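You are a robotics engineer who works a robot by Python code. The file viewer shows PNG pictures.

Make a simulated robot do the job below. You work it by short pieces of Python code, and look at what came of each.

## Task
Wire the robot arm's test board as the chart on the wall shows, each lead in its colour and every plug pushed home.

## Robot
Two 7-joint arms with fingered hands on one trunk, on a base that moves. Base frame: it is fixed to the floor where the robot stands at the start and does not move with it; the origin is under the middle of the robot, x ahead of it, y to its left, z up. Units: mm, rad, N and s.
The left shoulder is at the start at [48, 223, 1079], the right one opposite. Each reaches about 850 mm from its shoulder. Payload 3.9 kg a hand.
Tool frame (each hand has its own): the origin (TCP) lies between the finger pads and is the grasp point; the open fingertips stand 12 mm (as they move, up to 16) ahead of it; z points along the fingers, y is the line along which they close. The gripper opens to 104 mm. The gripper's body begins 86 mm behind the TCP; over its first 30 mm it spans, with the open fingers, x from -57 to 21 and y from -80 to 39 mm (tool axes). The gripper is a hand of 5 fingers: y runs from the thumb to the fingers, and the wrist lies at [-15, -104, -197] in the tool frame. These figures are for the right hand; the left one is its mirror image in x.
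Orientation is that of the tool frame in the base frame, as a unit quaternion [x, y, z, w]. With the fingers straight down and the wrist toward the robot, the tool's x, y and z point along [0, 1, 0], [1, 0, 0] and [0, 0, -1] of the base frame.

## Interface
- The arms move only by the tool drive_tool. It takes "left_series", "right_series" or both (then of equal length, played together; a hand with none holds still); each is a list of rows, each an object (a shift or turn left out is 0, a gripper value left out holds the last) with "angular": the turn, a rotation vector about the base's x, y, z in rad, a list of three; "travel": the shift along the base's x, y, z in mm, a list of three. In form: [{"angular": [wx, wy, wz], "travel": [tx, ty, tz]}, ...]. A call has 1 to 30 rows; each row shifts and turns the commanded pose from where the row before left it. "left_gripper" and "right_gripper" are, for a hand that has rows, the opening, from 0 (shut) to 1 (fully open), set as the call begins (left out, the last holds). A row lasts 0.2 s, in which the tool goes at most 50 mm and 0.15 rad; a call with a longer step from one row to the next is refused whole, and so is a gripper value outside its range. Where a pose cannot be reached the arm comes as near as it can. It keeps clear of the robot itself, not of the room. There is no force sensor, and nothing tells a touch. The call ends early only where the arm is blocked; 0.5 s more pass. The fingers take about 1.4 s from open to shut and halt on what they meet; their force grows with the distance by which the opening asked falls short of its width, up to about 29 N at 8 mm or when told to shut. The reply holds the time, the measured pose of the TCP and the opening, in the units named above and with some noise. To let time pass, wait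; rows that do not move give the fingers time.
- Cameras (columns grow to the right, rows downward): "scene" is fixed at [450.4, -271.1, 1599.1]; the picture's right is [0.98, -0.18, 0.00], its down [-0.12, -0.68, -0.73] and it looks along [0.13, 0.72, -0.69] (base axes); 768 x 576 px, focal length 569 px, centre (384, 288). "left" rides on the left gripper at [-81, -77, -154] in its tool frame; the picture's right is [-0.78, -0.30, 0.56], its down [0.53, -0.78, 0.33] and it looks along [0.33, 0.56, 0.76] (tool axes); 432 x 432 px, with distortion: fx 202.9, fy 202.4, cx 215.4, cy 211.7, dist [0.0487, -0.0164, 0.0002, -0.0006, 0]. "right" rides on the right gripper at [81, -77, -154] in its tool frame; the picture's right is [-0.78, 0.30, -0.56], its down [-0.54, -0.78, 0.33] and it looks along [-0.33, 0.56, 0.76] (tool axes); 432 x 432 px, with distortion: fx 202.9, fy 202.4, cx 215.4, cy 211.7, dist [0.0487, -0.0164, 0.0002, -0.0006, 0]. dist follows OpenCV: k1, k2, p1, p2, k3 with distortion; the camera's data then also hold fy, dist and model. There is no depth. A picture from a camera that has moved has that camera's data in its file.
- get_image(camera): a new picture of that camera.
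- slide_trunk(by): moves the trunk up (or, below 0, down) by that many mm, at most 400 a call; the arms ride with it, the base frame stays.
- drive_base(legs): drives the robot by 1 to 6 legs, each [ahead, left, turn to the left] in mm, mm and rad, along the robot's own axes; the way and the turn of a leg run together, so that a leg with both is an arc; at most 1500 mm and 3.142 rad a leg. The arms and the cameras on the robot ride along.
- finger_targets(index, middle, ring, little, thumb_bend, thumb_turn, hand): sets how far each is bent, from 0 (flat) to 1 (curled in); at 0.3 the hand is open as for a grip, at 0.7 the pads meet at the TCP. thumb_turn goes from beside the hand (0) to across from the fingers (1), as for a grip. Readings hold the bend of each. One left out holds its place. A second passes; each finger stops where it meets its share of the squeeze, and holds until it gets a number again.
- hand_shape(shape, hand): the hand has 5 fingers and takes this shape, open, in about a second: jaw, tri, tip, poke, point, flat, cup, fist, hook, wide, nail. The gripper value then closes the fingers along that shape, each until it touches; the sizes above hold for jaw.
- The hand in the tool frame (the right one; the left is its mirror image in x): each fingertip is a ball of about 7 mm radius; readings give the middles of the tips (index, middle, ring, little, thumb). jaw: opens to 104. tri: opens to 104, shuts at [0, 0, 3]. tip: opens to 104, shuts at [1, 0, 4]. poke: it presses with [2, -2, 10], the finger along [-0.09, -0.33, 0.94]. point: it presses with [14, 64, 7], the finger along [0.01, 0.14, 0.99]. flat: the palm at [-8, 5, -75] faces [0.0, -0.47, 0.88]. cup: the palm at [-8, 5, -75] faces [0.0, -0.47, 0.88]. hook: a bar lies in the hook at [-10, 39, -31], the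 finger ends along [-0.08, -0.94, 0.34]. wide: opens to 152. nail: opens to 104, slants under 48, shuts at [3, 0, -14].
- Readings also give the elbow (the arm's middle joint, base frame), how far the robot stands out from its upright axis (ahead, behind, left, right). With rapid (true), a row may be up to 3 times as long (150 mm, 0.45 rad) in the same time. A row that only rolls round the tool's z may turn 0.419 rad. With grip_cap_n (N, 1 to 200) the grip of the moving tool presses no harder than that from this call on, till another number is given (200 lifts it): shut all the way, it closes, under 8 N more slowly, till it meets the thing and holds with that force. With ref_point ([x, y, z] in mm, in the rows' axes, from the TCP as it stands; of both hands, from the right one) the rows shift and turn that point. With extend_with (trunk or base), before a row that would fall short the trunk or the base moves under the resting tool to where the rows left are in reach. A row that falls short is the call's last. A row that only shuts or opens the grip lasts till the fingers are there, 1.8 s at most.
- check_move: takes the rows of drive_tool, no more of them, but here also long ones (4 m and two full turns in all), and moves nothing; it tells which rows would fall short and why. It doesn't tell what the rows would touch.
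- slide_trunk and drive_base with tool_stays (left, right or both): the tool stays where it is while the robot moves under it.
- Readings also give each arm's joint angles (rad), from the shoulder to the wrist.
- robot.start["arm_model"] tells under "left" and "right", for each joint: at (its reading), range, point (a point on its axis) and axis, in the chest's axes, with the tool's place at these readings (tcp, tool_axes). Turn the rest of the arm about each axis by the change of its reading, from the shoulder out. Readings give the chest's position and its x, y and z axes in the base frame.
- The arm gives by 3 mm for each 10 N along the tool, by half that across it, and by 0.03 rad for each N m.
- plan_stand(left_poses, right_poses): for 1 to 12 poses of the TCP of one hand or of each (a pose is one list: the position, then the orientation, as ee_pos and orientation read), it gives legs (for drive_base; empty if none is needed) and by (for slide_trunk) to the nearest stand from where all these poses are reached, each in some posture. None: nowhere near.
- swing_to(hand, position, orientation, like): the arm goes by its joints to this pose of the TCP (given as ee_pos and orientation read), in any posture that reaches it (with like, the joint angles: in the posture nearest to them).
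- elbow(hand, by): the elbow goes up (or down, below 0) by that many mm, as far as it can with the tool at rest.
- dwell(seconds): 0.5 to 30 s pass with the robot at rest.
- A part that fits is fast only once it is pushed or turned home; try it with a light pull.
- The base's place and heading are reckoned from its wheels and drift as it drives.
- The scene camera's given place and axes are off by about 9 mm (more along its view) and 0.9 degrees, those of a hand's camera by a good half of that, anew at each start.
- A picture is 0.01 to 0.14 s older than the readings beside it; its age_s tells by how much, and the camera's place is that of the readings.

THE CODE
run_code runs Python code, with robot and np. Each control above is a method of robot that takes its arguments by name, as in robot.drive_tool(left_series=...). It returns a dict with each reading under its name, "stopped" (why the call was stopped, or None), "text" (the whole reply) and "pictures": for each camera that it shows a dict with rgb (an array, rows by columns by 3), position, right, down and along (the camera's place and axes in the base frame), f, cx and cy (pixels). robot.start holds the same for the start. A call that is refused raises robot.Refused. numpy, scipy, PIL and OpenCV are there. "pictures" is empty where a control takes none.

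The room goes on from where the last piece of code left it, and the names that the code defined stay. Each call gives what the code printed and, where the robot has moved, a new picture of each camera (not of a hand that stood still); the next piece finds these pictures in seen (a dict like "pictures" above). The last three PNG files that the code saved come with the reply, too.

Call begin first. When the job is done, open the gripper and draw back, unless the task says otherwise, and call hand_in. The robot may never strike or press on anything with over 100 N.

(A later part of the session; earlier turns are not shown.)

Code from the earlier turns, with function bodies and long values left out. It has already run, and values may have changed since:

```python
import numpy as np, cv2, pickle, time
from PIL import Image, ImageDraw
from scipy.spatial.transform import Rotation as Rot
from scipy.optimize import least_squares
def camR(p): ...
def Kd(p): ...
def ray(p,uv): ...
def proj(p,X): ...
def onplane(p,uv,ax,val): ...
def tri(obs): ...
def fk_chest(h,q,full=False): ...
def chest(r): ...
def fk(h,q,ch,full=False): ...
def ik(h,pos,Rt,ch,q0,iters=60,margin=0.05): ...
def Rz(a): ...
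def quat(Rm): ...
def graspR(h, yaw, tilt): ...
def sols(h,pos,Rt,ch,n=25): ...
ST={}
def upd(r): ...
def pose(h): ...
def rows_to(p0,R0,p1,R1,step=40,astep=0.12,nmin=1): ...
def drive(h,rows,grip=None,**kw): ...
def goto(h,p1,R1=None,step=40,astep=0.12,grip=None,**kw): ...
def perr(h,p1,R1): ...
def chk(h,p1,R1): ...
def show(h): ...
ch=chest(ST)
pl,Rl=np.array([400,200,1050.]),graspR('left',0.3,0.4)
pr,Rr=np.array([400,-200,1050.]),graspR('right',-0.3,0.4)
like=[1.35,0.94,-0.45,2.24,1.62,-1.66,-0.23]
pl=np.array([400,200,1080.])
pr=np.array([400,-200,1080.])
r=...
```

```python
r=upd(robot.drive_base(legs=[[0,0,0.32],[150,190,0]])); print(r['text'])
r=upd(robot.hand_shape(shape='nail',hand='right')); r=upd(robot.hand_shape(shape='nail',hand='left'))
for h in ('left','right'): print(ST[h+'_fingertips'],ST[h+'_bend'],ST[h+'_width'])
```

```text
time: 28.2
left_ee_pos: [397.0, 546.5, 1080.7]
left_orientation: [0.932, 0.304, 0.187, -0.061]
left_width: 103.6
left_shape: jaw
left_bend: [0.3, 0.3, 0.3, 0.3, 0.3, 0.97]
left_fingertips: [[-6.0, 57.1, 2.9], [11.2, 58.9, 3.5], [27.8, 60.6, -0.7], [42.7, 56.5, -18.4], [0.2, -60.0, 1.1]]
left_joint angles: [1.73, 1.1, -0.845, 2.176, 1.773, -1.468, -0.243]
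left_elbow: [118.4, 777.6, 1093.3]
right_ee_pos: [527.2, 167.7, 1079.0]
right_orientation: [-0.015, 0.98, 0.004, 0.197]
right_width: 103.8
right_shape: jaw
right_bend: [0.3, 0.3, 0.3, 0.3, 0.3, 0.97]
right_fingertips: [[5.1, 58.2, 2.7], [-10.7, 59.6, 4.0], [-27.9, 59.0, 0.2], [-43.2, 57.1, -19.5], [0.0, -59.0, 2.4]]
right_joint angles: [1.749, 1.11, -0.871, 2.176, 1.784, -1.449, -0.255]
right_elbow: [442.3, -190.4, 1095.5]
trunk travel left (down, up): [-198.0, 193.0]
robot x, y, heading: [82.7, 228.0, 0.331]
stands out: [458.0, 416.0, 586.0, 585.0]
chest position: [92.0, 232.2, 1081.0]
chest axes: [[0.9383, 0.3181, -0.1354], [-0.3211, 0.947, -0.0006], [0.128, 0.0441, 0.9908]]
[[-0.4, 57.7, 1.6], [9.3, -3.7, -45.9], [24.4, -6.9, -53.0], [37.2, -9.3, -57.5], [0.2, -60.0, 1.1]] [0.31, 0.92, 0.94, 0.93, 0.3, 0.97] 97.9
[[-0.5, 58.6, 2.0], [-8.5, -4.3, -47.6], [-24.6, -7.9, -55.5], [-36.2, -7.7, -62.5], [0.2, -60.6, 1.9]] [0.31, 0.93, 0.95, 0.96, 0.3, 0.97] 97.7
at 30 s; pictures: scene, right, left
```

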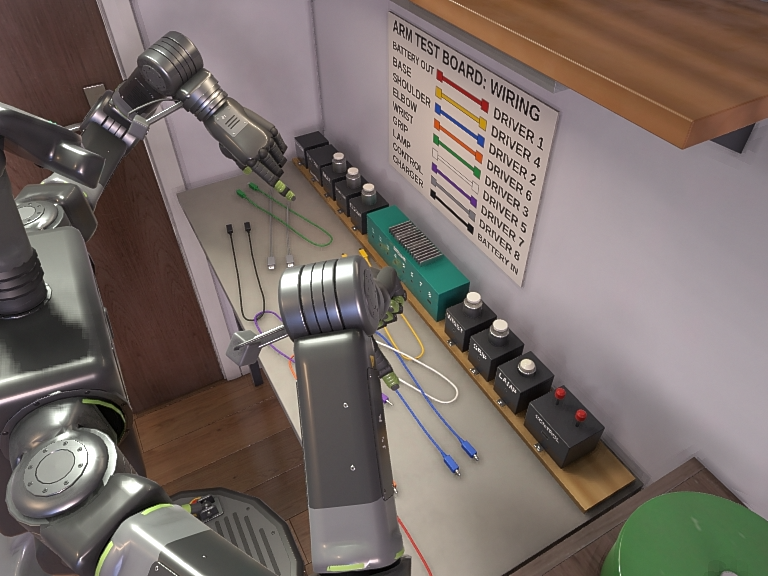

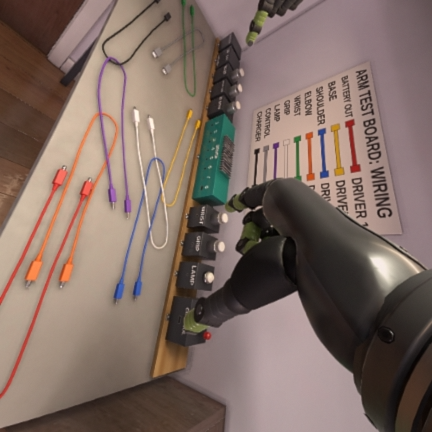

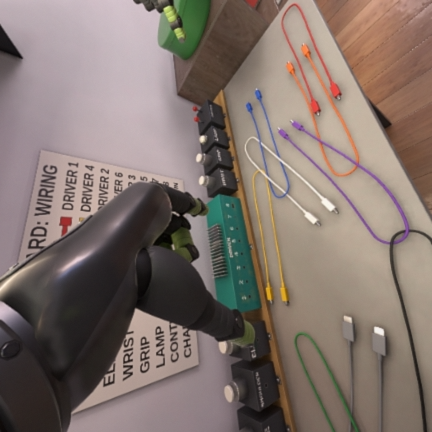

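```python
src = r'''
FR={'th':0.32,'t':np.zeros(3),'id':0}     # W = Rz(-th) @ base + t
def b2w(p): return Rz(-FR['th'])@np.array(p,float)+FR['t']
def w2b(p): return Rz(FR['th'])@(np.array(p,float)-FR['t'])
def wpose(h):
    p,Rm=pose(h); return b2w(p),Rz(-FR['th'])@Rm
def wgoto(h,p,Rm=None,**kw):
    return goto(h,w2b(p),None if Rm is None else Rz(FR['th'])@Rm,**kw)
def wchk(h,p,Rm): return chk(h,w2b(p),Rz(FR['th'])@Rm)
def wgoto2(pl,Rl,pr,Rr,step=40,astep=0.12):
    a=(*pose('left'),w2b(pl),Rz(FR['th'])@Rl); b=(*pose('right'),w2b(pr),Rz(FR['th'])@Rr)
    n=max(len(rows_to(*a,step,astep)),len(rows_to(*b,step,astep)))
    A=rows_to(*a,step,astep,n);B=rows_to(*b,step,astep,n)
    for i in range(0,n,30):
        r=upd(robot.drive_tool(left_series=A[i:i+30],right_series=B[i:i+30]))
        if r['stopped']: break
    return r
def wait(s=0.5): return upd(robot.dwell(seconds=s))
def wshow(h):
    p,Rm=wpose(h); print(h,p.round(1),'q',ST[h+'_joint angles'],'elbW',b2w(ST[h+'_elbow']).round(0),'w',ST[h+'_width'])
def orth(M):
    U,_,Vt=np.linalg.svd(M); return U@Vt
def snap(c,n=1):
    ps=[robot.get_image(camera=c)['pictures'][c] for i in range(n)]
    p=dict(ps[-1]); p['cam']=c
    if n>1:
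        p['rgb']=np.clip(np.mean([q['rgb'].astype(np.float32) for q in ps],0)+.5,0,255).astype(np.uint8)
        for k in ('position','right','down','along'): p[k]=np.mean([np.array(q[k],float) for q in ps],0)
    p['pos0']=np.array(p['position'],float); p['R0']=orth(camR(p)); p['fr']=dict(FR)
    if c!='scene': p['tcp0']=pose(c); p['tips']=ST[c+'_fingertips']
    p['id']=len(DB); DB.append(p)
    return fix(p)
def fix(p):
    fr=p['fr']; c=p['cam']; e=HE[c]
    if c=='scene': fr={'th':0.32,'t':np.zeros(3)}
    Rc=Rot.from_rotvec(e[3:6]).as_matrix()@p['R0']; pos=p['pos0']+p['R0'].T@e[:3]
    p['position']=Rz(-fr['th'])@pos+fr['t']; Rc=Rc@Rz(-fr['th']).T
    p['right'],p['down'],p['along']=Rc
    return p
def sheet(ims,name,cols=3,sz=None):
    ims=[i if isinstance(i,Image.Image) else Image.fromarray(i) for i in ims]
    if sz: ims=[i.resize((sz,int(sz*i.height/i.width)),Image.LANCZOS) for i in ims]
    w=max(i.width for i in ims);hh=max(i.height for i in ims); cols=min(cols,len(ims))
    S=Image.new('RGB',(w*cols,hh*((len(ims)+cols-1)//cols)))
    for k,i in enumerate(ims): S.paste(i,((k%cols)*w,(k//cols)*hh))
    S.save(name)
'''
open('h3.py','w').write(src); exec(src)
DB=[]; HE={c:np.zeros(6) for c in ('left','right','scene')}
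def GR(h,yaw,tilt,roll=0):
    d=np.array([np.cos(yaw),np.sin(yaw),0]); return Rot.from_rotvec(d*roll).as_matrix()@graspR(h,yaw,tilt)
snap('scene')
plan=[((560,420,1080,0.3,0.4,0),(560,0,1080,-0.3,0.4,0)),
((620,450,1020,0.0,0.5,0),(620,40,1020,0.0,0.5,0)),
((660,500,970,0.0,0.6,0),(660,80,970,0.0,0.6,0)),
((680,560,940,0.3,0.6,0),(680,130,940,-0.3,0.6,0)),
((680,620,940,0.6,0.5,0),(680,200,940,-0.6,0.5,0)),
((640,620,960,0.9,0.3,0),(640,230,960,-0.9,0.3,0)),
((600,560,1000,1.3,0.1,0),(600,200,1000,-1.3,0.1,0)),
((600,480,1000,0.9,0.1,0.3),(600,100,1000,-0.9,0.1,-0.3)),
((620,420,980,0.4,0.2,0.3),(620,30,980,-0.4,0.2,-0.3)),
((660,380,950,0.0,0.3,0),(660,-20,950,0.0,0.3,0)),
((680,340,940,-0.2,0.6,-0.2),(680,-40,940,0.0,0.7,0.2)),
((640,380,1000,0.2,0.8,-0.3),(640,0,1000,-0.2,0.8,0.3)),
]
for a,b in plan:
    r=wgoto2(a[:3],GR('left',*a[3:]),b[:3],GR('right',*b[3:]))
    wait(0.7); wshow('left'); wshow('right')
    if r['stopped']: break
    snap('left',2); snap('right',2)
sheet([p['rgb'] for p in DB if p['cam']=='left'],'sl.png',4); sheet([p['rgb'] for p in DB if p['cam']=='right'],'sr.png',4)
```

```text
left [ 559.1  419.2 1080.7] q [1.695, 1.152, -0.826, 2.119, 1.803, -1.466, -0.361] elbW [ 343.  705. 1088.] w 102.8
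right [ 559.5    1.6 1079.3] q [1.752, 1.072, -0.887, 2.162, 1.749, -1.45, -0.23] elbW [ 372. -310. 1096.] w 97.7
left [ 620.7  450.2 1019.3] q [1.438, 1.203, -0.824, 1.944, 1.873, -1.295, -0.995] elbW [ 327.  712. 1054.] w 102.8
right [ 620.7   41.2 1019.4] q [1.555, 0.972, -0.946, 2.056, 1.651, -1.264, -0.639] elbW [ 398. -292. 1057.] w 97.7
left [660.9 500.4 969.3] q [1.265, 1.274, -0.824, 1.838, 1.878, -1.134, -1.293] elbW [ 299.  723. 1040.] w 102.8
right [660.1  78.3 971. ] q [1.445, 0.874, -1.023, 2.033, 1.415, -1.114, -0.649] elbW [ 421. -272. 1029.] w 97.7
left [679.  560.5 940.7] q [1.183, 1.36, -0.853, 1.824, 1.723, -0.963, -1.11] elbW [ 273.  734. 1049.] w 102.8
right [679.6 131.5 940. ] q [1.464, 0.654, -1.161, 2.03, 0.969, -1.225, -0.14] elbW [ 466. -218. 1021.] w 97.7
left [679.2 621.4 938.6] q [1.206, 1.384, -0.853, 1.752, 1.588, -1.021, -0.827] elbW [ 268.  733. 1053.] w 102.8
right [679.5 200.  940. ] q [1.511, 0.351, -1.206, 1.89, 0.791, -1.492, 0.26] elbW [ 509. -126. 1022.] w 97.7
left [641.1 618.7 960. ] q [1.262, 1.429, -0.826, 1.84, 1.531, -1.18, -0.386] elbW [ 256.  737. 1060.] w 102.8
right [640.4 229.5 960.2] q [1.566, 0.22, -1.171, 1.864, 0.852, -1.714, 0.656] elbW [ 521.  -80. 1040.] w 97.7
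left [ 600.2  559.9 1002.7] q [1.412, 1.381, -0.803, 2.037, 1.433, -1.445, 0.309] elbW [ 270.  731. 1069.] w 102.8
right [600.4 199.6 999.4] q [1.724, 0.3, -1.18, 1.977, 1.063, -1.855, 1.19] elbW [ 517. -110. 1088.] w 97.7
left [599.1 480.7 998.7] q [1.583, 1.023, -0.923, 1.89, 1.534, -1.775, 0.101] elbW [ 382.  688. 1067.] w 102.8
right [ 600.2   99.  1001. ] q [1.733, 0.555, -1.121, 1.873, 1.454, -1.775, 0.567] elbW [ 491. -187. 1089.] w 97.7
left [620.6 419.4 979.9] q [1.546, 0.874, -0.944, 1.887, 1.529, -1.702, -0.314] elbW [ 417.  655. 1052.] w 102.8
right [619.5  28.6 978.6] q [1.641, 0.757, -1.08, 1.906, 1.515, -1.648, -0.141] elbW [ 456. -242. 1072.] w 97.7
left [659.6 379.9 951.1] q [1.335, 0.869, -0.824, 1.77, 1.691, -1.412, -0.859] elbW [ 409.  653. 1009.] w 102.8
right [659.5 -18.4 949.8] q [1.375, 0.969, -0.899, 1.775, 1.763, -1.356, -0.915] elbW [ 393. -293. 1025.] w 97.7
left [680.5 339.  938.4] q [1.114, 0.88, -0.724, 1.819, 1.756, -1.091, -1.22] elbW [382. 659. 968.] w 102.8
right [681.7 -39.9 938.6] q [1.026, 1.196, -0.749, 1.939, 1.792, -0.803, -1.229] elbW [ 315. -333. 1004.] w 97.7
left [ 638.1  380.6 1001.2] q [0.977, 1.192, -0.593, 2.285, 1.241, -0.775, -0.501] elbW [ 304.  712. 1001.] w 102.8
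right [ 638.1    0.4 1001.3] q [1.11, 1.278, -0.757, 2.299, 1.225, -0.695, -0.428] elbW [ 299. -341. 1029.] w 97.7
at 73 s; pictures: scene, right, left, sl.png, sr.png
```

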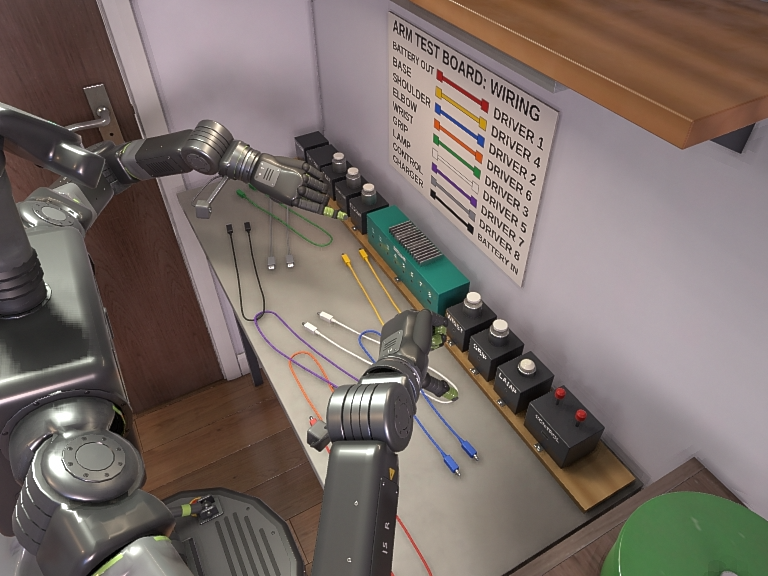

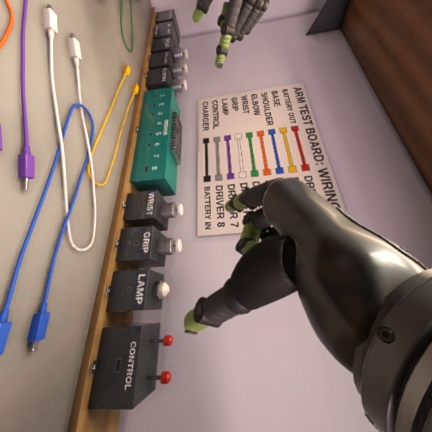

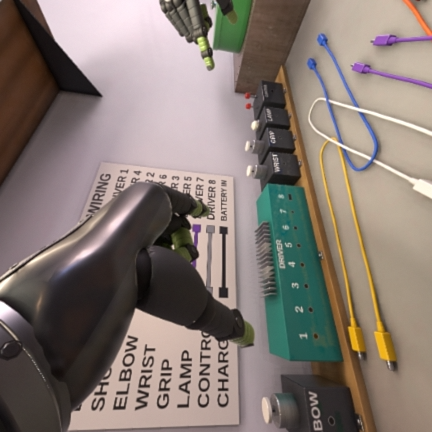

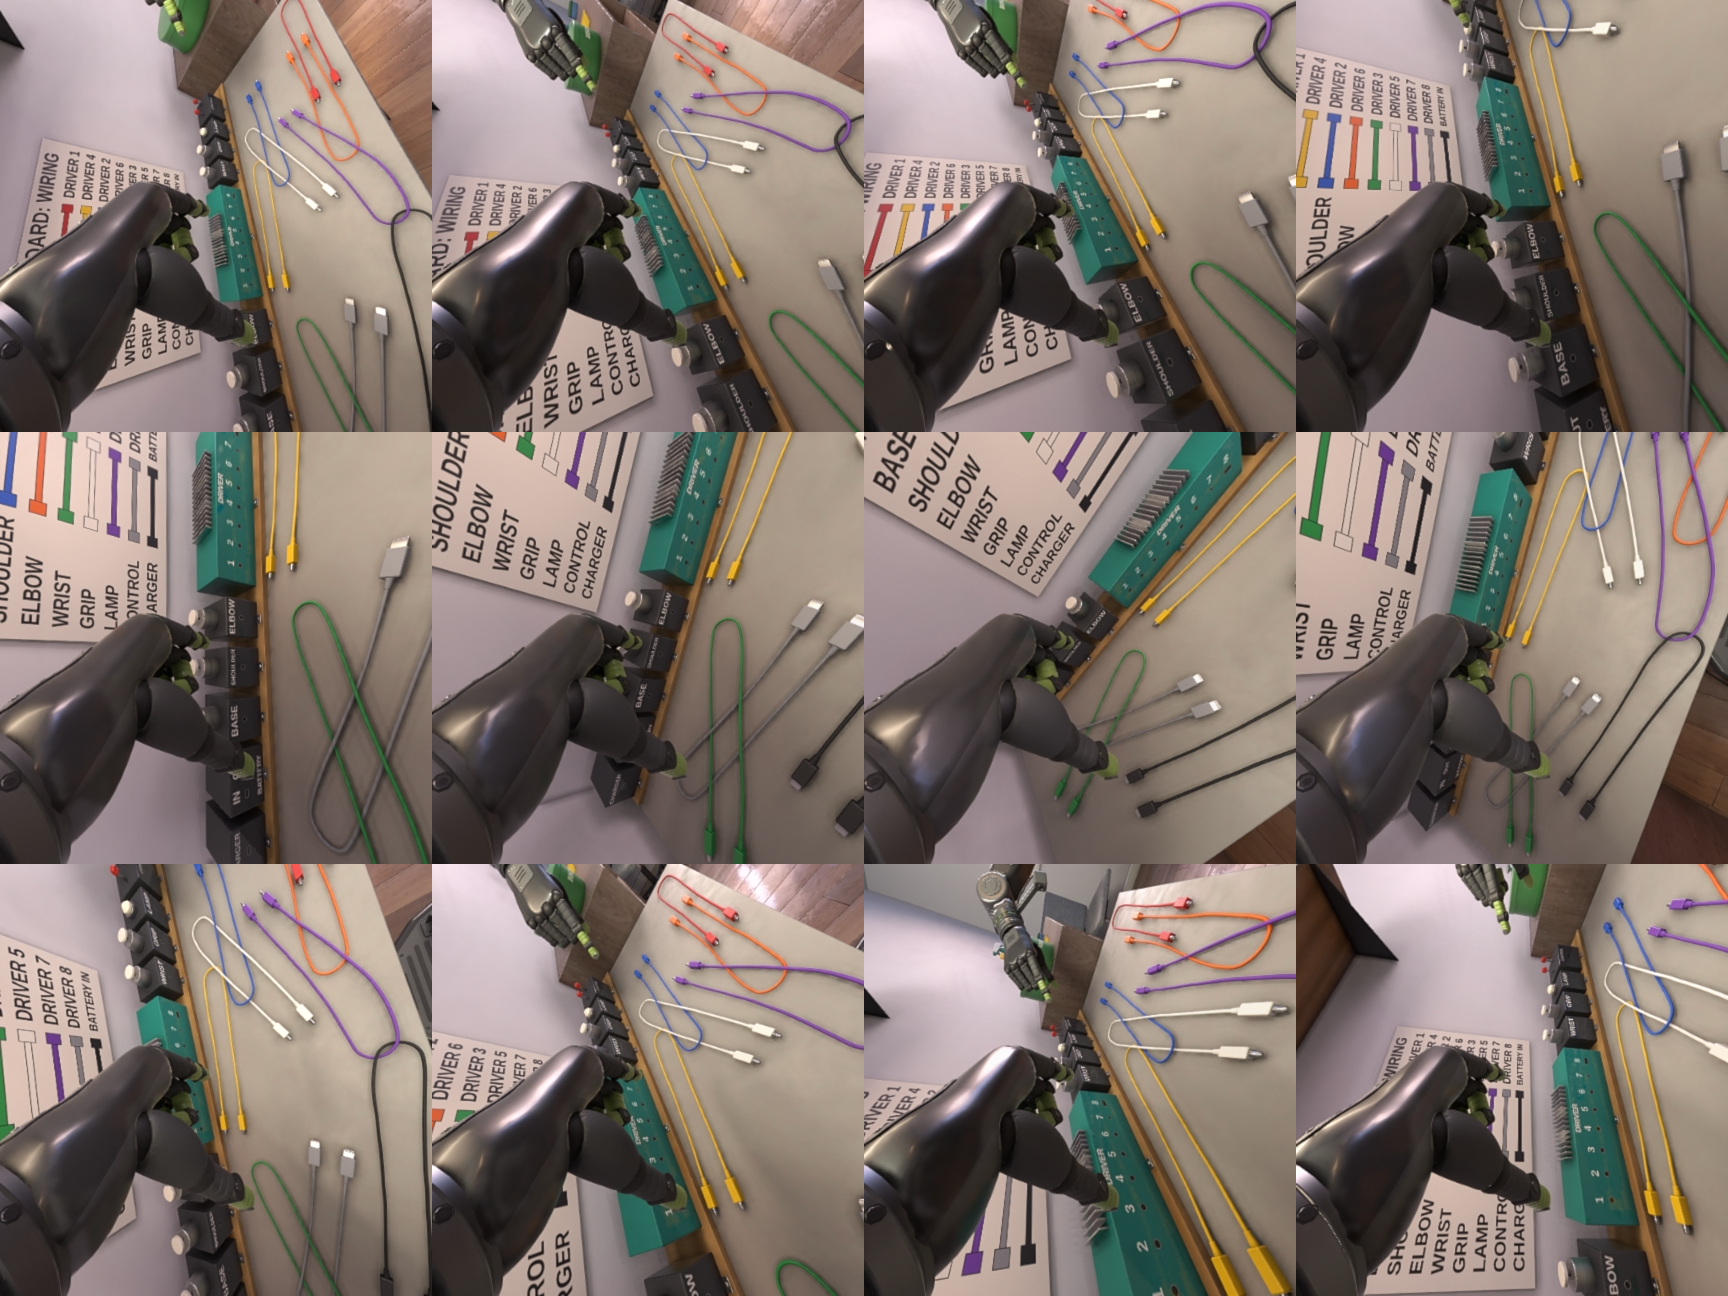

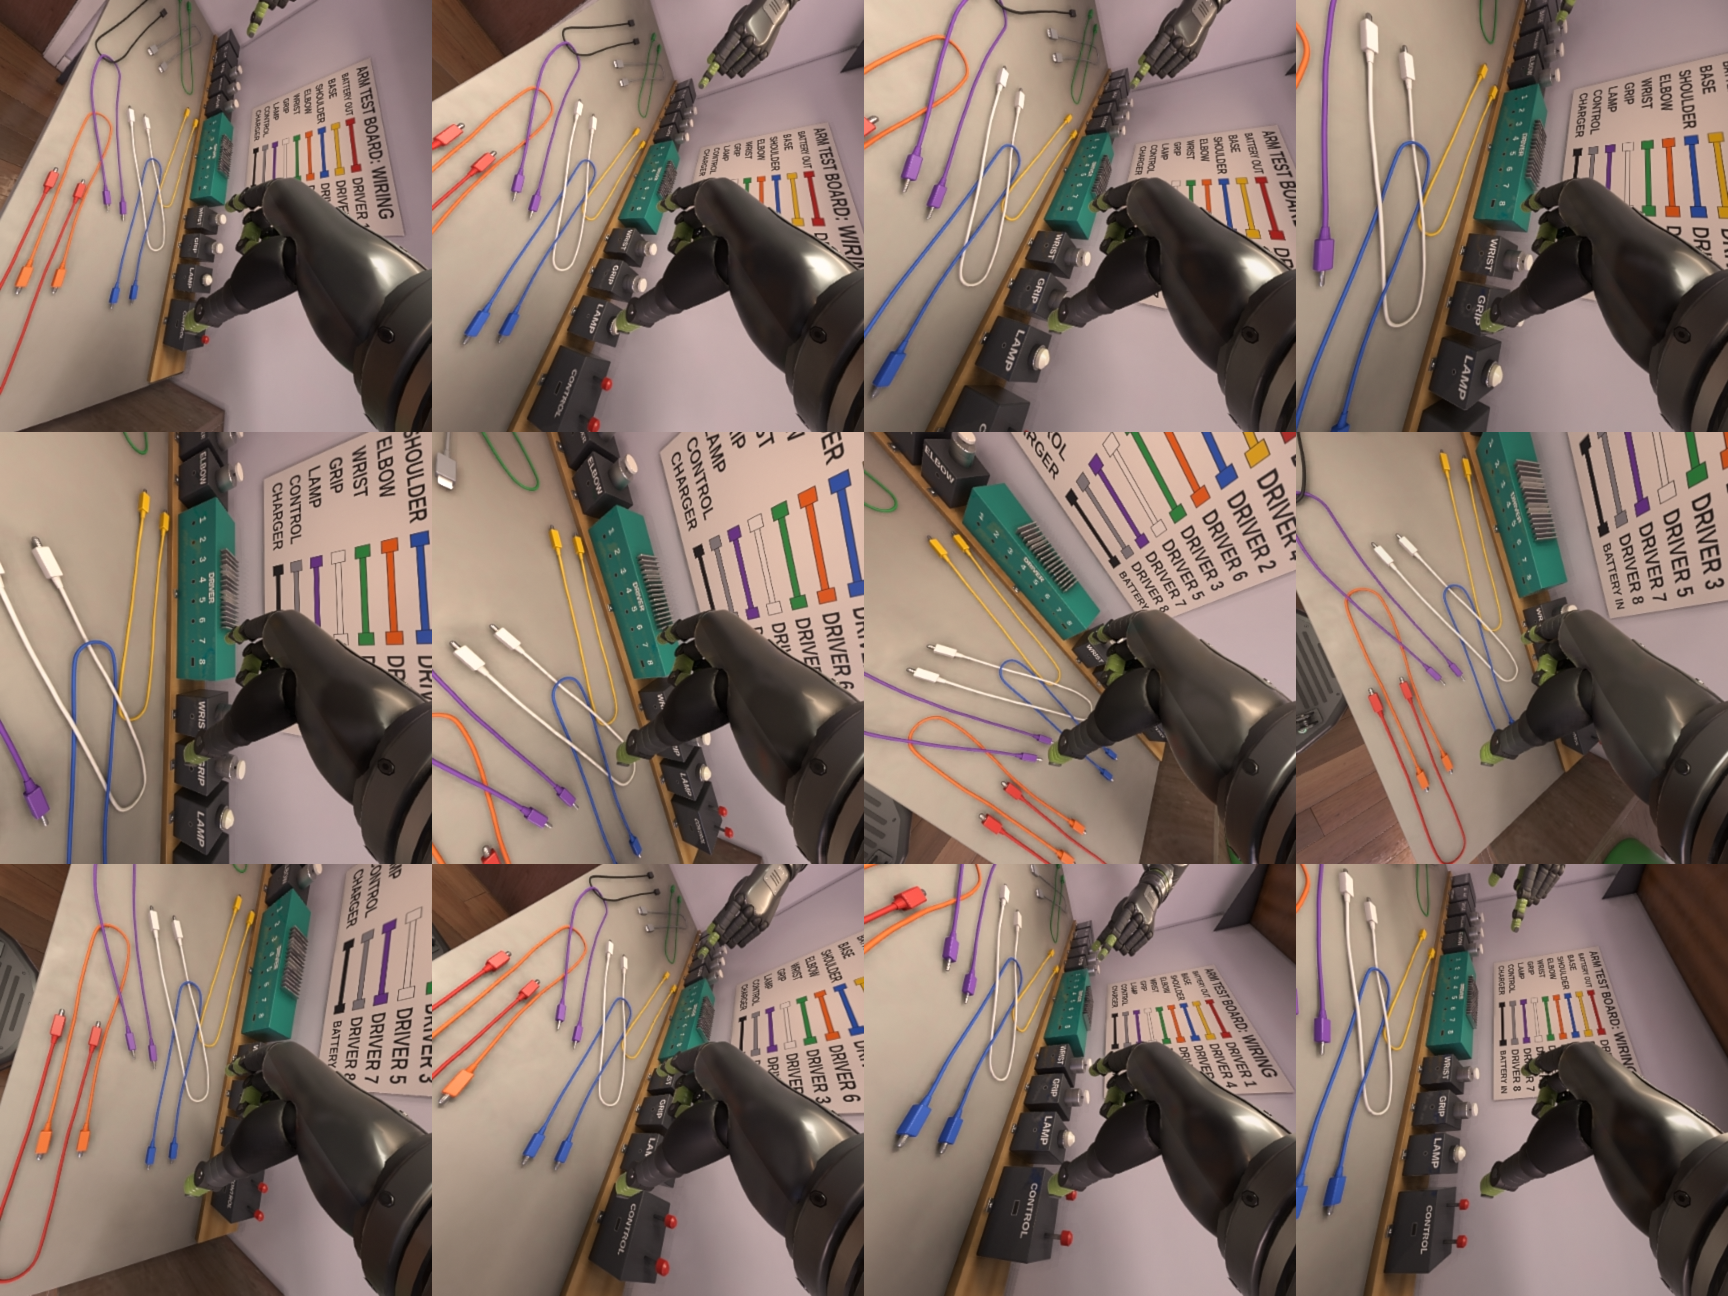

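```python
import pickle
pickle.dump(DB,open('db0.pkl','wb'))
def handmask(c):
    m=np.full((432,432),255,np.uint8)
    poly=np.array([(218,192),(250,178),(290,170),(340,200),(432,255),(432,432),(340,432),(340,370),(295,305),(235,330),(195,345),(175,325),(190,295),(228,265),(230,225),(218,212)])
    if c=='left': poly[:,0]=431-poly[:,0]
    cv2.fillPoly(m,[poly],0); return m
sift=cv2.SIFT_create(contrastThreshold=0.02)
FE={}
for p in DB[1:]:
    g=cv2.resize(cv2.cvtColor(p['rgb'],cv2.COLOR_RGB2GRAY),None,fx=2,fy=2,interpolation=cv2.INTER_CUBIC)
    k,d=sift.detectAndCompute(g,cv2.resize(handmask(p['cam']),None,fx=2,fy=2))
    FE[p['id']]=((np.array([a.pt for a in k])+0.5-0.25)/2-0.5,d)
def rays(p,uv):
    K,d=Kd(p); n=cv2.undistortPointsIter(np.array(uv,float).reshape(-1,1,2),K,d,None,None,(3,30,1e-9)).reshape(-1,2)
    v=np.c_[n,np.ones(len(n))]@camR(p); return v/np.linalg.norm(v,axis=1,keepdims=True)
M=[]
bf=cv2.BFMatcher()
ids=list(FE)
for a in ids:
    for b in ids:
        if b<=a: continue
        ms=[m for m,n in bf.knnMatch(FE[a][1],FE[b][1],k=2) if m.distance<0.72*n.distance]
        for m in ms:
            ua,ub=FE[a][0][m.queryIdx],FE[b][0][m.trainIdx]
            X,e=tri([(DB[a],ua),(DB[b],ub)])
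            if max(e)<5 and 450<X[0]<900 and 780<X[2]<1300 and -250<X[1]<900 and (X[0]>770 or X[2]<840): M.append((a,b,ua,ub,X))
print(len(M), sum(DB[m[0]]['cam']!=DB[m[1]]['cam'] for m in M))
def norm_uv(p,uv):
    K,d=Kd(p); return np.r_[cv2.undistortPointsIter(np.array(uv,float).reshape(-1,1,2),K,d,None,None,(3,30,1e-9)).reshape(2),1]
A=np.array([m[0] for m in M]);B=np.array([m[1] for m in M])
NA=np.array([norm_uv(DB[m[0]],m[2]) for m in M]);NB=np.array([norm_uv(DB[m[1]],m[3]) for m in M])
def res(x):
    HE['left']=x[:6]*[1,1,1,.005,.005,.005];HE['right']=x[6:12]*[1,1,1,.005,.005,.005]
    for p in DB: fix(p)
    Rs=np.array([camR(p) for p in DB]);Ps=np.array([p['position'] for p in DB])
    va=np.einsum('nji,nj->ni',Rs[A],NA);vb=np.einsum('nji,nj->ni',Rs[B],NB); t=Ps[B]-Ps[A]
    e=np.einsum('ni,ni->n',np.cross(va,vb),t)
    ga=np.einsum('nij,nj->ni',Rs[A],np.cross(vb,t))[:,:2];gb=np.einsum('nij,nj->ni',Rs[B],np.cross(t,va))[:,:2]
    return np.r_[203*e/np.sqrt((ga**2).sum(1)+(gb**2).sum(1)),x*0.1]
print(np.median(np.abs(res(np.zeros(12)))))
o=least_squares(res,np.zeros(12),loss='cauchy',f_scale=0.5); e=res(o.x); print(np.median(np.abs(e)),HE)
cross=np.array([DB[a]['cam']!=DB[b]['cam'] for a,b in zip(A,B)]); print(np.median(np.abs(e[:-12][cross])))
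X=np.array([tri([(DB[m[0]],m[2]),(DB[m[1]],m[3])])[0] for m in M]); ok=np.abs(e[:-12])<0.5
c=X[ok&(X[:,2]>940)&(X[:,0]>840)]; 
f=least_squares(lambda w:c[:,0]-w[0]-w[1]*(c[:,1]-300)-w[2]*(c[:,2]-1000),[880,0,0],loss='cauchy',f_scale=1); print('chart',f.x,len(c),np.median(np.abs(f.fun)))
print(np.histogram(X[ok&(X[:,2]<900)&(X[:,2]>825),0],np.arange(770,830,3)))
print(np.histogram(X[ok&(X[:,0]<760),2],np.arange(790,830,2)))
```

```text
10421 2447
0.7722138219277864
0.29905399073247574 {'left': array([-2.035, -6.47 ,  3.699, -0.002, -0.002,  0.004]), 'right': array([ 1.038, -5.007, -4.623,  0.006, -0.001, -0.003]), 'scene': array([0., 0., 0., 0., 0., 0.])}
0.3790057642562382
chart [872.489  -0.014   0.003] 4065 1.9034207711393232
(array([153,  76,  28,  16,   9,  12,  14,  10,   9,  14,  13,  18,  12,  12,   8,   9,   1,   6,   6]), array([770, 773, 776, 779, 782, 785, 788, 791, 794, 797, 800, 803, 806, 809, 812, 815, 818, 821, 824, 827]))
(array([ 16,  29,  41,  65, 107, 148, 220, 235, 261, 270, 199, 164,  69,  35,  35,  16,  11,  10,   4]), array([790, 792, 794, 796, 798, 800, 802, 804, 806, 808, 810, 812, 814, 816, 818, 820, 822, 824, 826, 828]))
at 73 s; pictures: none, as the robot has not moved
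```

```python
FR['th']=0.334
for p in DB: p['fr']=dict(FR); fix(p)
src=r'''
def handmask(c):
    m=np.full((432,432),255,np.uint8)
    poly=np.array([(218,192),(250,178),(290,170),(340,200),(432,255),(432,432),(340,432),(340,370),(295,305),(235,330),(195,345),(175,325),(190,295),(228,265),(230,225),(218,212)])
    if c=='left': poly[:,0]=431-poly[:,0]
    cv2.fillPoly(m,[poly],0); return m
HM={c:handmask(c) for c in ('left','right')}
def sample(p,X,mask=True,interp=cv2.INTER_CUBIC):
    uv=proj(p,X).astype(np.float32); c=(X-p['position'])@camR(p).T
    H,W=p['rgb'].shape[:2]
    ok=(c[...,2]>20)&(np.hypot(c[...,0],c[...,1])<1.6*c[...,2])&(uv[...,0]>1)&(uv[...,0]<W-2)&(uv[...,1]>1)&(uv[...,1]<H-2)
    uv[~ok]=-10
    im=cv2.remap(p['rgb'],uv[...,0],uv[...,1],interp)
    if mask and p['cam']!='scene': ok&=cv2.remap(HM[p['cam']],uv[...,0],uv[...,1],cv2.INTER_NEAREST)>0
    return im,ok
def gridface(n,u0,u1,z0,z1,s):
    u=np.arange(u1,u0,-1/s); z=np.arange(z1,z0,-1/s); U,Z=np.meshgrid(u,z)
    return np.stack([np.full_like(U,n),U,Z],-1)
def gridtop(z,n0,n1,u0,u1,s):
    u=np.arange(u1,u0,-1/s); n=np.arange(n1,n0,-1/s); U,N=np.meshgrid(u,n)
    return np.stack([N,U,np.full_like(U,z)],-1)
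'''
open('h4.py','w').write(src); exec(src)
X=np.array([tri([(DB[m[0]],m[2]),(DB[m[1]],m[3])])[0] for m in M])
print(np.histogram(X[ok&(X[:,2]<900)&(X[:,2]>825),0],np.arange(764,800,2)))
G=gridface(775,-160,900,790,920,1.7)
ims=[]
for i in (9,11,17,23,7,10,12,24):
    im,o_=sample(DB[i],G); ims.append((im*o_[...,None]).astype(np.uint8))
sheet(ims,'f.png',1)
```

```text
(array([  5,  15,  75, 166, 129,  70,  34,  26,  22,   9,   8,   6,  11,   7,   7,  14,   8]), array([764, 766, 768, 770, 772, 774, 776, 778, 780, 782, 784, 786, 788, 790, 792, 794, 796, 798]))
at 73 s; pictures: f.png
```

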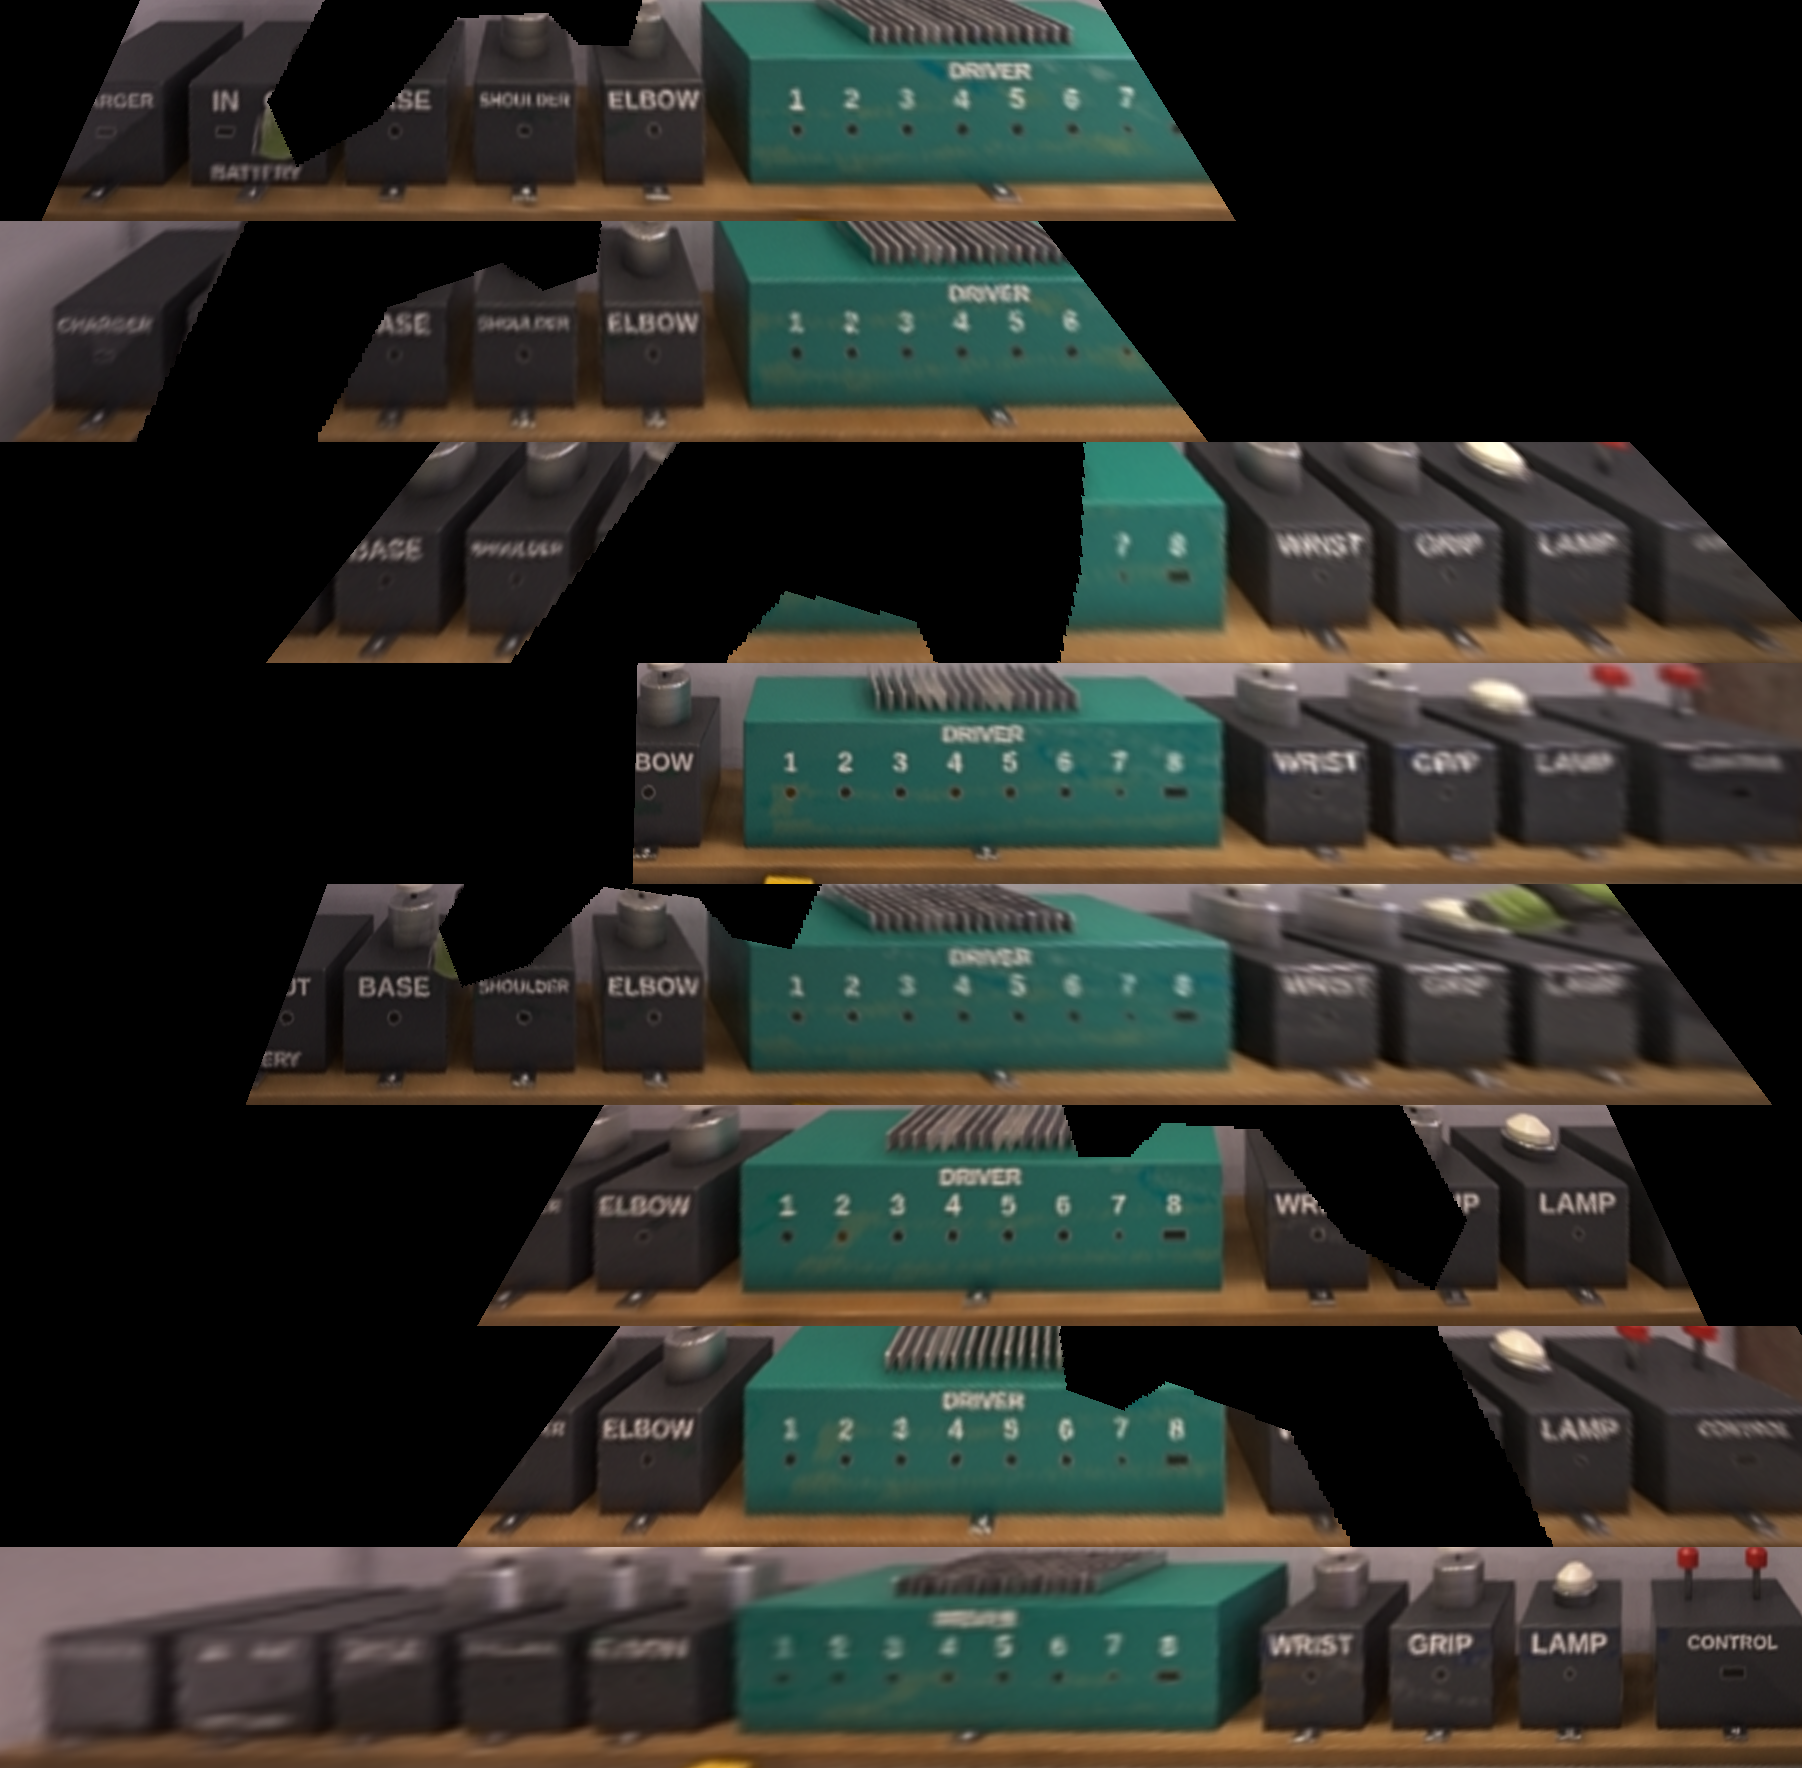

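```python
src=r'''
from scipy.sparse import lil_matrix
def pxres(p,X):
    # mm per px on an upright plane facing the robot: worst direction
    J=np.array([proj(p,X+[0,1,0])-proj(p,X),proj(p,X+[0,0,1])-proj(p,X)]); s=np.linalg.svd(J)[1]; return 1/s[1]
def gpatch(p,X,hw,hh,s):
    u=np.arange(int(hw*s),-int(hw*s)-1,-1)/s; z=np.arange(int(hh*s),-int(hh*s)-1,-1)/s; U,Z=np.meshgrid(u,z)
    im,ok=sample(p,X+np.stack([0*U,U,Z],-1)); return im.astype(np.float32).mean(2),ok
def subpeak(C):
    _,m,_,(x,y)=cv2.minMaxLoc(C)
    if x in(0,C.shape[1]-1) or y in(0,C.shape[0]-1): return None
    g=np.array([C[y,x+1]-C[y,x-1],C[y+1,x]-C[y-1,x]])/2
    xy=(C[y+1,x+1]+C[y-1,x-1]-C[y+1,x-1]-C[y-1,x+1])/4
    H=np.array([[C[y,x+1]+C[y,x-1]-2*m,xy],[xy,C[y+1,x]+C[y-1,x]-2*m]])
    try: d=-np.linalg.solve(H,g)
    except: return None
    if np.abs(d).max()>1.5: return None
    return x+d[0],y+d[1],m
def observe(p,lm,srch=6,thr=0.8,maxres=3.2):
    X=lm['X']; c=camR(p)@(X-p['position'])
    if c[2]<30 or np.hypot(c[0],c[1])>1.5*c[2]: return None
    rr=pxres(p,X)
    if rr>maxres*lm['k']: return None
    s=lm['s']; im,ok=gpatch(p,X,lm['hw']+srch,lm['hh']+srch,s)
    m=int(srch*s*0.7)
    if not ok[m:-m,m:-m].all(): return None
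    T=lm['T']; C=cv2.matchTemplate(im,T,cv2.TM_CCOEFF_NORMED); pk=subpeak(C)
    if pk is None or pk[2]<thr: return None
    du=-(pk[0]-(C.shape[1]-1)/2)/s; dz=-(pk[1]-(C.shape[0]-1)/2)/s
    return proj(p,X+[0,du,dz]),pk[2]
def mklm(X,hw,hh,s,k,pics):
    X=np.array(X,float); best=None
    for p in pics:
        c=camR(p)@(X-p['position'])
        if c[2]<30 or np.hypot(c[0],c[1])>1.5*c[2]: continue
        T,ok=gpatch(p,X,hw,hh,s)
        if ok.all():
            rr=pxres(p,X)
            if best is None or rr<best[0]: best=(rr,T,p['id'])
    if best is None: return None
    return dict(X=X,hw=hw,hh=hh,s=s,k=k,T=best[1],rr=best[0],src=best[2])
def ba(LM,OB,sigp=0.3,siga=0.0015,freeHE=True):
    pid=sorted({o[0] for o in OB}); ix={a:i for i,a in enumerate(pid)}; nP=len(pid); nL=len(LM)
    oi=np.array([ix[o[0]] for o in OB]); ol=np.array([o[1] for o in OB]); N=np.array([norm_uv(DB[o[0]],o[2])[:2] for o in OB])
    cam=np.array([('left','right').index(DB[a]['cam']) for a in pid])
    R0=np.array([DB[a]['R0']@Rz(-DB[a]['fr']['th']).T for a in pid]); P0=np.array([Rz(-DB[a]['fr']['th'])@DB[a]['pos0']+DB[a]['fr']['t'] for a in pid])
    sc=np.array([1,1,1,.005,.005,.005])
    def f(x):
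        he=x[:12].reshape(2,6)*sc; d=x[12:12+6*nP].reshape(nP,6)*sc; X=x[12+6*nP:].reshape(nL,3)
        e=he[cam]+d; Rc=Rot.from_rotvec(e[:,3:]).as_matrix()@R0; P=P0+np.einsum('nji,nj->ni',R0,e[:,:3])
        c=np.einsum('nij,nj->ni',Rc[oi],X[ol]-P[oi]); r=(c[:,:2]/c[:,2:]-N)*203/0.2
        return np.r_[r.ravel(),(d/np.array([sigp]*3+[siga]*3)).ravel(),x[:12]/20,(X-X0).ravel()/30]
    X0=np.array([l['X'] for l in LM]); x0=np.r_[HE['left']/sc,HE['right']/sc,np.zeros(6*nP),X0.ravel()]
    Sp=lil_matrix((2*len(OB)+len(x0),len(x0)),dtype=int)
    for k in range(len(OB)):
        Sp[2*k:2*k+2,6*cam[oi[k]]:6*cam[oi[k]]+6]=1; Sp[2*k:2*k+2,12+6*oi[k]:18+6*oi[k]]=1; Sp[2*k:2*k+2,12+6*nP+3*ol[k]:15+6*nP+3*ol[k]]=1
    b=2*len(OB)
    for k in range(6*nP): Sp[b+k,12+k]=1
    for k in range(12): Sp[b+6*nP+k,k]=1
    for k in range(3*nL): Sp[b+6*nP+12+k,12+6*nP+k]=1
    from scipy.optimize._numdiff import approx_derivative,group_columns
    import scipy.sparse as sp
    Sp=Sp.tocsr(); gr=group_columns(Sp); x=x0
    for it in range(12):
        r=f(x); J=approx_derivative(f,x,method='2-point',abs_step=1e-4,sparsity=(Sp,gr))
        w=np.ones(len(r)); e2=(r[:b].reshape(-1,2)**2).sum(1); w[:b]=np.repeat(1/(1+e2/(2.0 if it>3 else 9)**2),2)
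        H=(J.T@sp.diags(w)@J).toarray(); x=x-np.linalg.solve(H,J.T@(w*r))
    r=f(x); sd=np.sqrt(np.diag(np.linalg.inv(H)))
    return dict(he=x[:12].reshape(2,6)*sc,hesd=sd[:12].reshape(2,6)*sc,d=x[12:12+6*nP].reshape(nP,6)*sc,X=x[12+6*nP:].reshape(nL,3),e=np.linalg.norm(r[:b].reshape(-1,2),axis=1)*0.2,pid=pid,Xsd=sd[12+6*nP:].reshape(nL,3))
'''
open('h5.py','w').write(src); exec(src)
pics=DB[1:]
def build():
    LM=[]
    for u in list(np.linspace(433.5,207.5,8))+[320]: LM.append(mklm([771,u,861 if u!=320 else 878],10 if u!=320 else 24,9 if u!=320 else 7,3,1,pics))
    for u in (517,593,669,768,838,126,50,-26,-120): LM.append(mklm([771,u,861],24 if u!=768 else 12,8,3,1,pics))
    for u in np.linspace(433.5,207.5,8): LM.append(mklm([771,u,843],8,7,3,0.7,pics))
    for u in np.arange(110,570,45.):
        for z in np.arange(950,1240,40.): LM.append(mklm([868,u,z],18,16,2,1.3,pics))
    return [l for l in LM if l is not None and l['T'].std()>6]
LM=build(); print(len(LM))
OB=[]
for j,l in enumerate(LM):
    for p in pics:
        o=observe(p,l)
        if o: OB.append((p['id'],j,o[0],o[1]))
print(len(OB))
o=ba(LM,OB); print(o['he'],o['hesd'],np.percentile(o['e'],[50,75,90])); print(o['d']*[1,1,1,1000,1000,1000])
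cnt=np.bincount([a[1] for a in OB],minlength=len(LM))
for j in range(26): print(o['X'][j],cnt[j],o['Xsd'][j])
c=o['X'][(cnt>5)&(o['X'][:,2]>930)]
f=least_squares(lambda w:c[:,0]-w[0]-w[1]*(c[:,1]-300)-w[2]*(c[:,2]-1000),[880,0,0],loss='cauchy',f_scale=1); print('chart',f.x*[1,1000,1000],len(c),np.median(np.abs(f.fun)))
```

```text
109
455
[[-1.723 -6.973  3.948 -0.002 -0.001  0.003]
 [-0.176 -6.193 -4.836  0.007 -0.004 -0.004]] [[0.491 0.345 0.46  0.001 0.001 0.001]
 [0.594 0.547 0.541 0.001 0.001 0.001]] [0.063 0.108 0.199]
[[ 0.194  0.092 -0.051  0.925 -2.139  1.026]
 [-0.127 -0.051  0.084 -0.024  1.977 -0.857]
 [ 0.123  0.193  0.258  0.256 -0.835 -0.09 ]
 [-0.213  0.243 -0.496  1.929 -0.102 -0.592]
 [-0.191 -0.027  0.186  0.5    0.755  0.021]
 [ 0.363  0.041  0.29   0.546 -0.987  0.669]
 [-0.059  0.136 -0.231  0.023  2.727 -0.51 ]
 [ 0.016 -0.017  0.115  0.086 -0.349  0.218]
 [ 0.08   0.069  0.082 -0.531 -1.984  0.583]
 [ 0.187  0.205  0.474  1.228  0.339 -0.944]
 [ 0.055  0.073 -0.136 -0.463 -0.311 -0.657]
 [ 0.122  0.108 -0.414 -0.604 -1.867  0.801]
 [-0.013  0.048  0.054  0.549 -0.082 -0.847]
 [-0.167  0.108  0.063  1.115  1.389 -0.312]
 [ 0.062 -0.039 -0.005 -0.044 -0.663 -0.892]
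 [-0.209 -0.571 -0.21  -4.851  0.917  2.673]
 [-0.149  0.064  0.036  0.4    0.986 -0.613]
 [ 0.007 -0.114  0.19  -0.329  0.907  0.41 ]
 [-0.089 -0.001 -0.033  0.168  0.676 -0.479]
 [ 0.062  0.032 -0.075 -0.111 -1.305 -0.058]
 [-0.033 -0.035  0.398 -0.482  0.166  0.047]
 [ 0.02  -0.009  0.007  0.606 -0.722 -0.85 ]
 [ 0.019 -0.575 -0.556 -1.302  0.703  2.412]
 [-0.062  0.024 -0.028  0.41  -0.199 -1.159]]
[770.773 432.042 860.877] 12 [0.415 0.374 0.534]
[770.767 400.135 861.265] 14 [0.398 0.362 0.516]
[770.784 367.949 861.247] 14 [0.387 0.36  0.51 ]
[770.791 334.927 861.115] 13 [0.386 0.363 0.512]
[770.768 303.436 861.185] 12 [0.385 0.366 0.51 ]
[770.684 272.344 861.215] 13 [0.382 0.371 0.509]
[770.564 240.118 861.138] 14 [0.383 0.374 0.515]
[770.622 208.053 860.717] 13 [0.388 0.381 0.518]
[770.37  320.023 878.194] 12 [0.38  0.359 0.505]
[771.146 516.313 861.587] 9 [0.474 0.405 0.582]
[770.286 592.06  862.149] 5 [0.925 0.481 0.765]
[771.67  668.539 861.787] 1 [24.185  9.028 15.307]
[771.061 767.401 860.47 ] 1 [20.742 15.522 15.157]
[771.693 837.599 861.283] 1 [17.316 19.21  15.241]
[770.237 126.92  860.855] 6 [0.51  0.434 0.557]
[770.332  50.78  861.548] 4 [0.982 0.524 0.739]
[769.581 -24.806 860.866] 8 [0.61  0.447 0.591]
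[ 771.442 -119.332  859.816] 3 [1.217 0.509 0.843]
[770.606 432.048 843.053] 3 [0.672 0.438 0.667]
[770.559 400.285 843.501] 4 [0.498 0.381 0.571]
[770.55  368.139 843.514] 3 [0.576 0.39  0.601]
[770.182 336.096 843.704] 3 [0.572 0.402 0.597]
[770.143 303.988 843.691] 3 [0.582 0.419 0.604]
[769.911 272.269 843.545] 3 [0.601 0.44  0.616]
[770.395 207.974 843.073] 2 [1.128 0.479 0.932]
[867.744 110.641 949.991] 1 [27.477 10.938  5.123]
chart [874.225  12.99   -3.933] 13 0.25777091377880273
at 73 s; pictures: none, as the robot has not moved
```

```python
HE['left'],HE['right']=o['he']
for p in DB: fix(p)
print(o['X'][(cnt>3)&(o['X'][:,2]>930)])
G=gridface(874,60,620,900,1290,1.0)
ims=[]
for i in (2,8,10,12,14,24,9,11,23):
    im,o_=sample(DB[i],G); ims.append((im*o_[...,None]).astype(np.uint8))
sheet(ims,'f.png',3)
```

```text
[[ 874.365  105.042 1188.822]
 [ 875.675  204.805  945.67 ]
 [ 875.587  250.896  945.733]
 [ 875.614  250.896  986.639]
 [ 875.358  250.875 1027.661]
 [ 875.348  250.874 1068.566]
 [ 870.678  293.272  988.021]
 [ 872.779  287.011 1027.534]
 [ 869.334  292.297 1067.163]
 [ 873.361  295.132 1193.155]
 [ 875.338  294.839 1232.832]
 [ 866.302  334.14   952.657]
 [ 872.586  337.688  990.916]
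 [ 868.243  333.871 1029.325]
 [ 875.921  377.295  948.763]
 [ 876.091  377.238  989.63 ]
 [ 876.089  378.105 1026.736]
 [ 875.122  383.284 1070.898]
 [ 875.007  383.333 1111.815]
 [ 874.763  386.4   1153.042]
 [ 874.444  387.629 1193.769]
 [ 876.298  423.862  947.475]
 [ 876.257  424.237  985.756]
 [ 874.993  432.444 1153.157]
 [ 874.282  433.055 1193.895]
 [ 876.497  469.896  989.482]
 [ 876.346  470.28  1026.766]
 [ 876.642  466.758 1069.566]
 [ 874.781  478.263 1153.206]
 [ 874.405  479.164 1193.996]
 [ 874.318  477.447 1230.26 ]
 [ 876.854  515.972  948.318]
 [ 876.858  513.138  989.044]
 [ 877.009  513.089 1030.028]
 [ 876.822  514.429 1068.663]
 [ 876.828  512.829 1110.653]]
at 73 s; pictures: f.png
```

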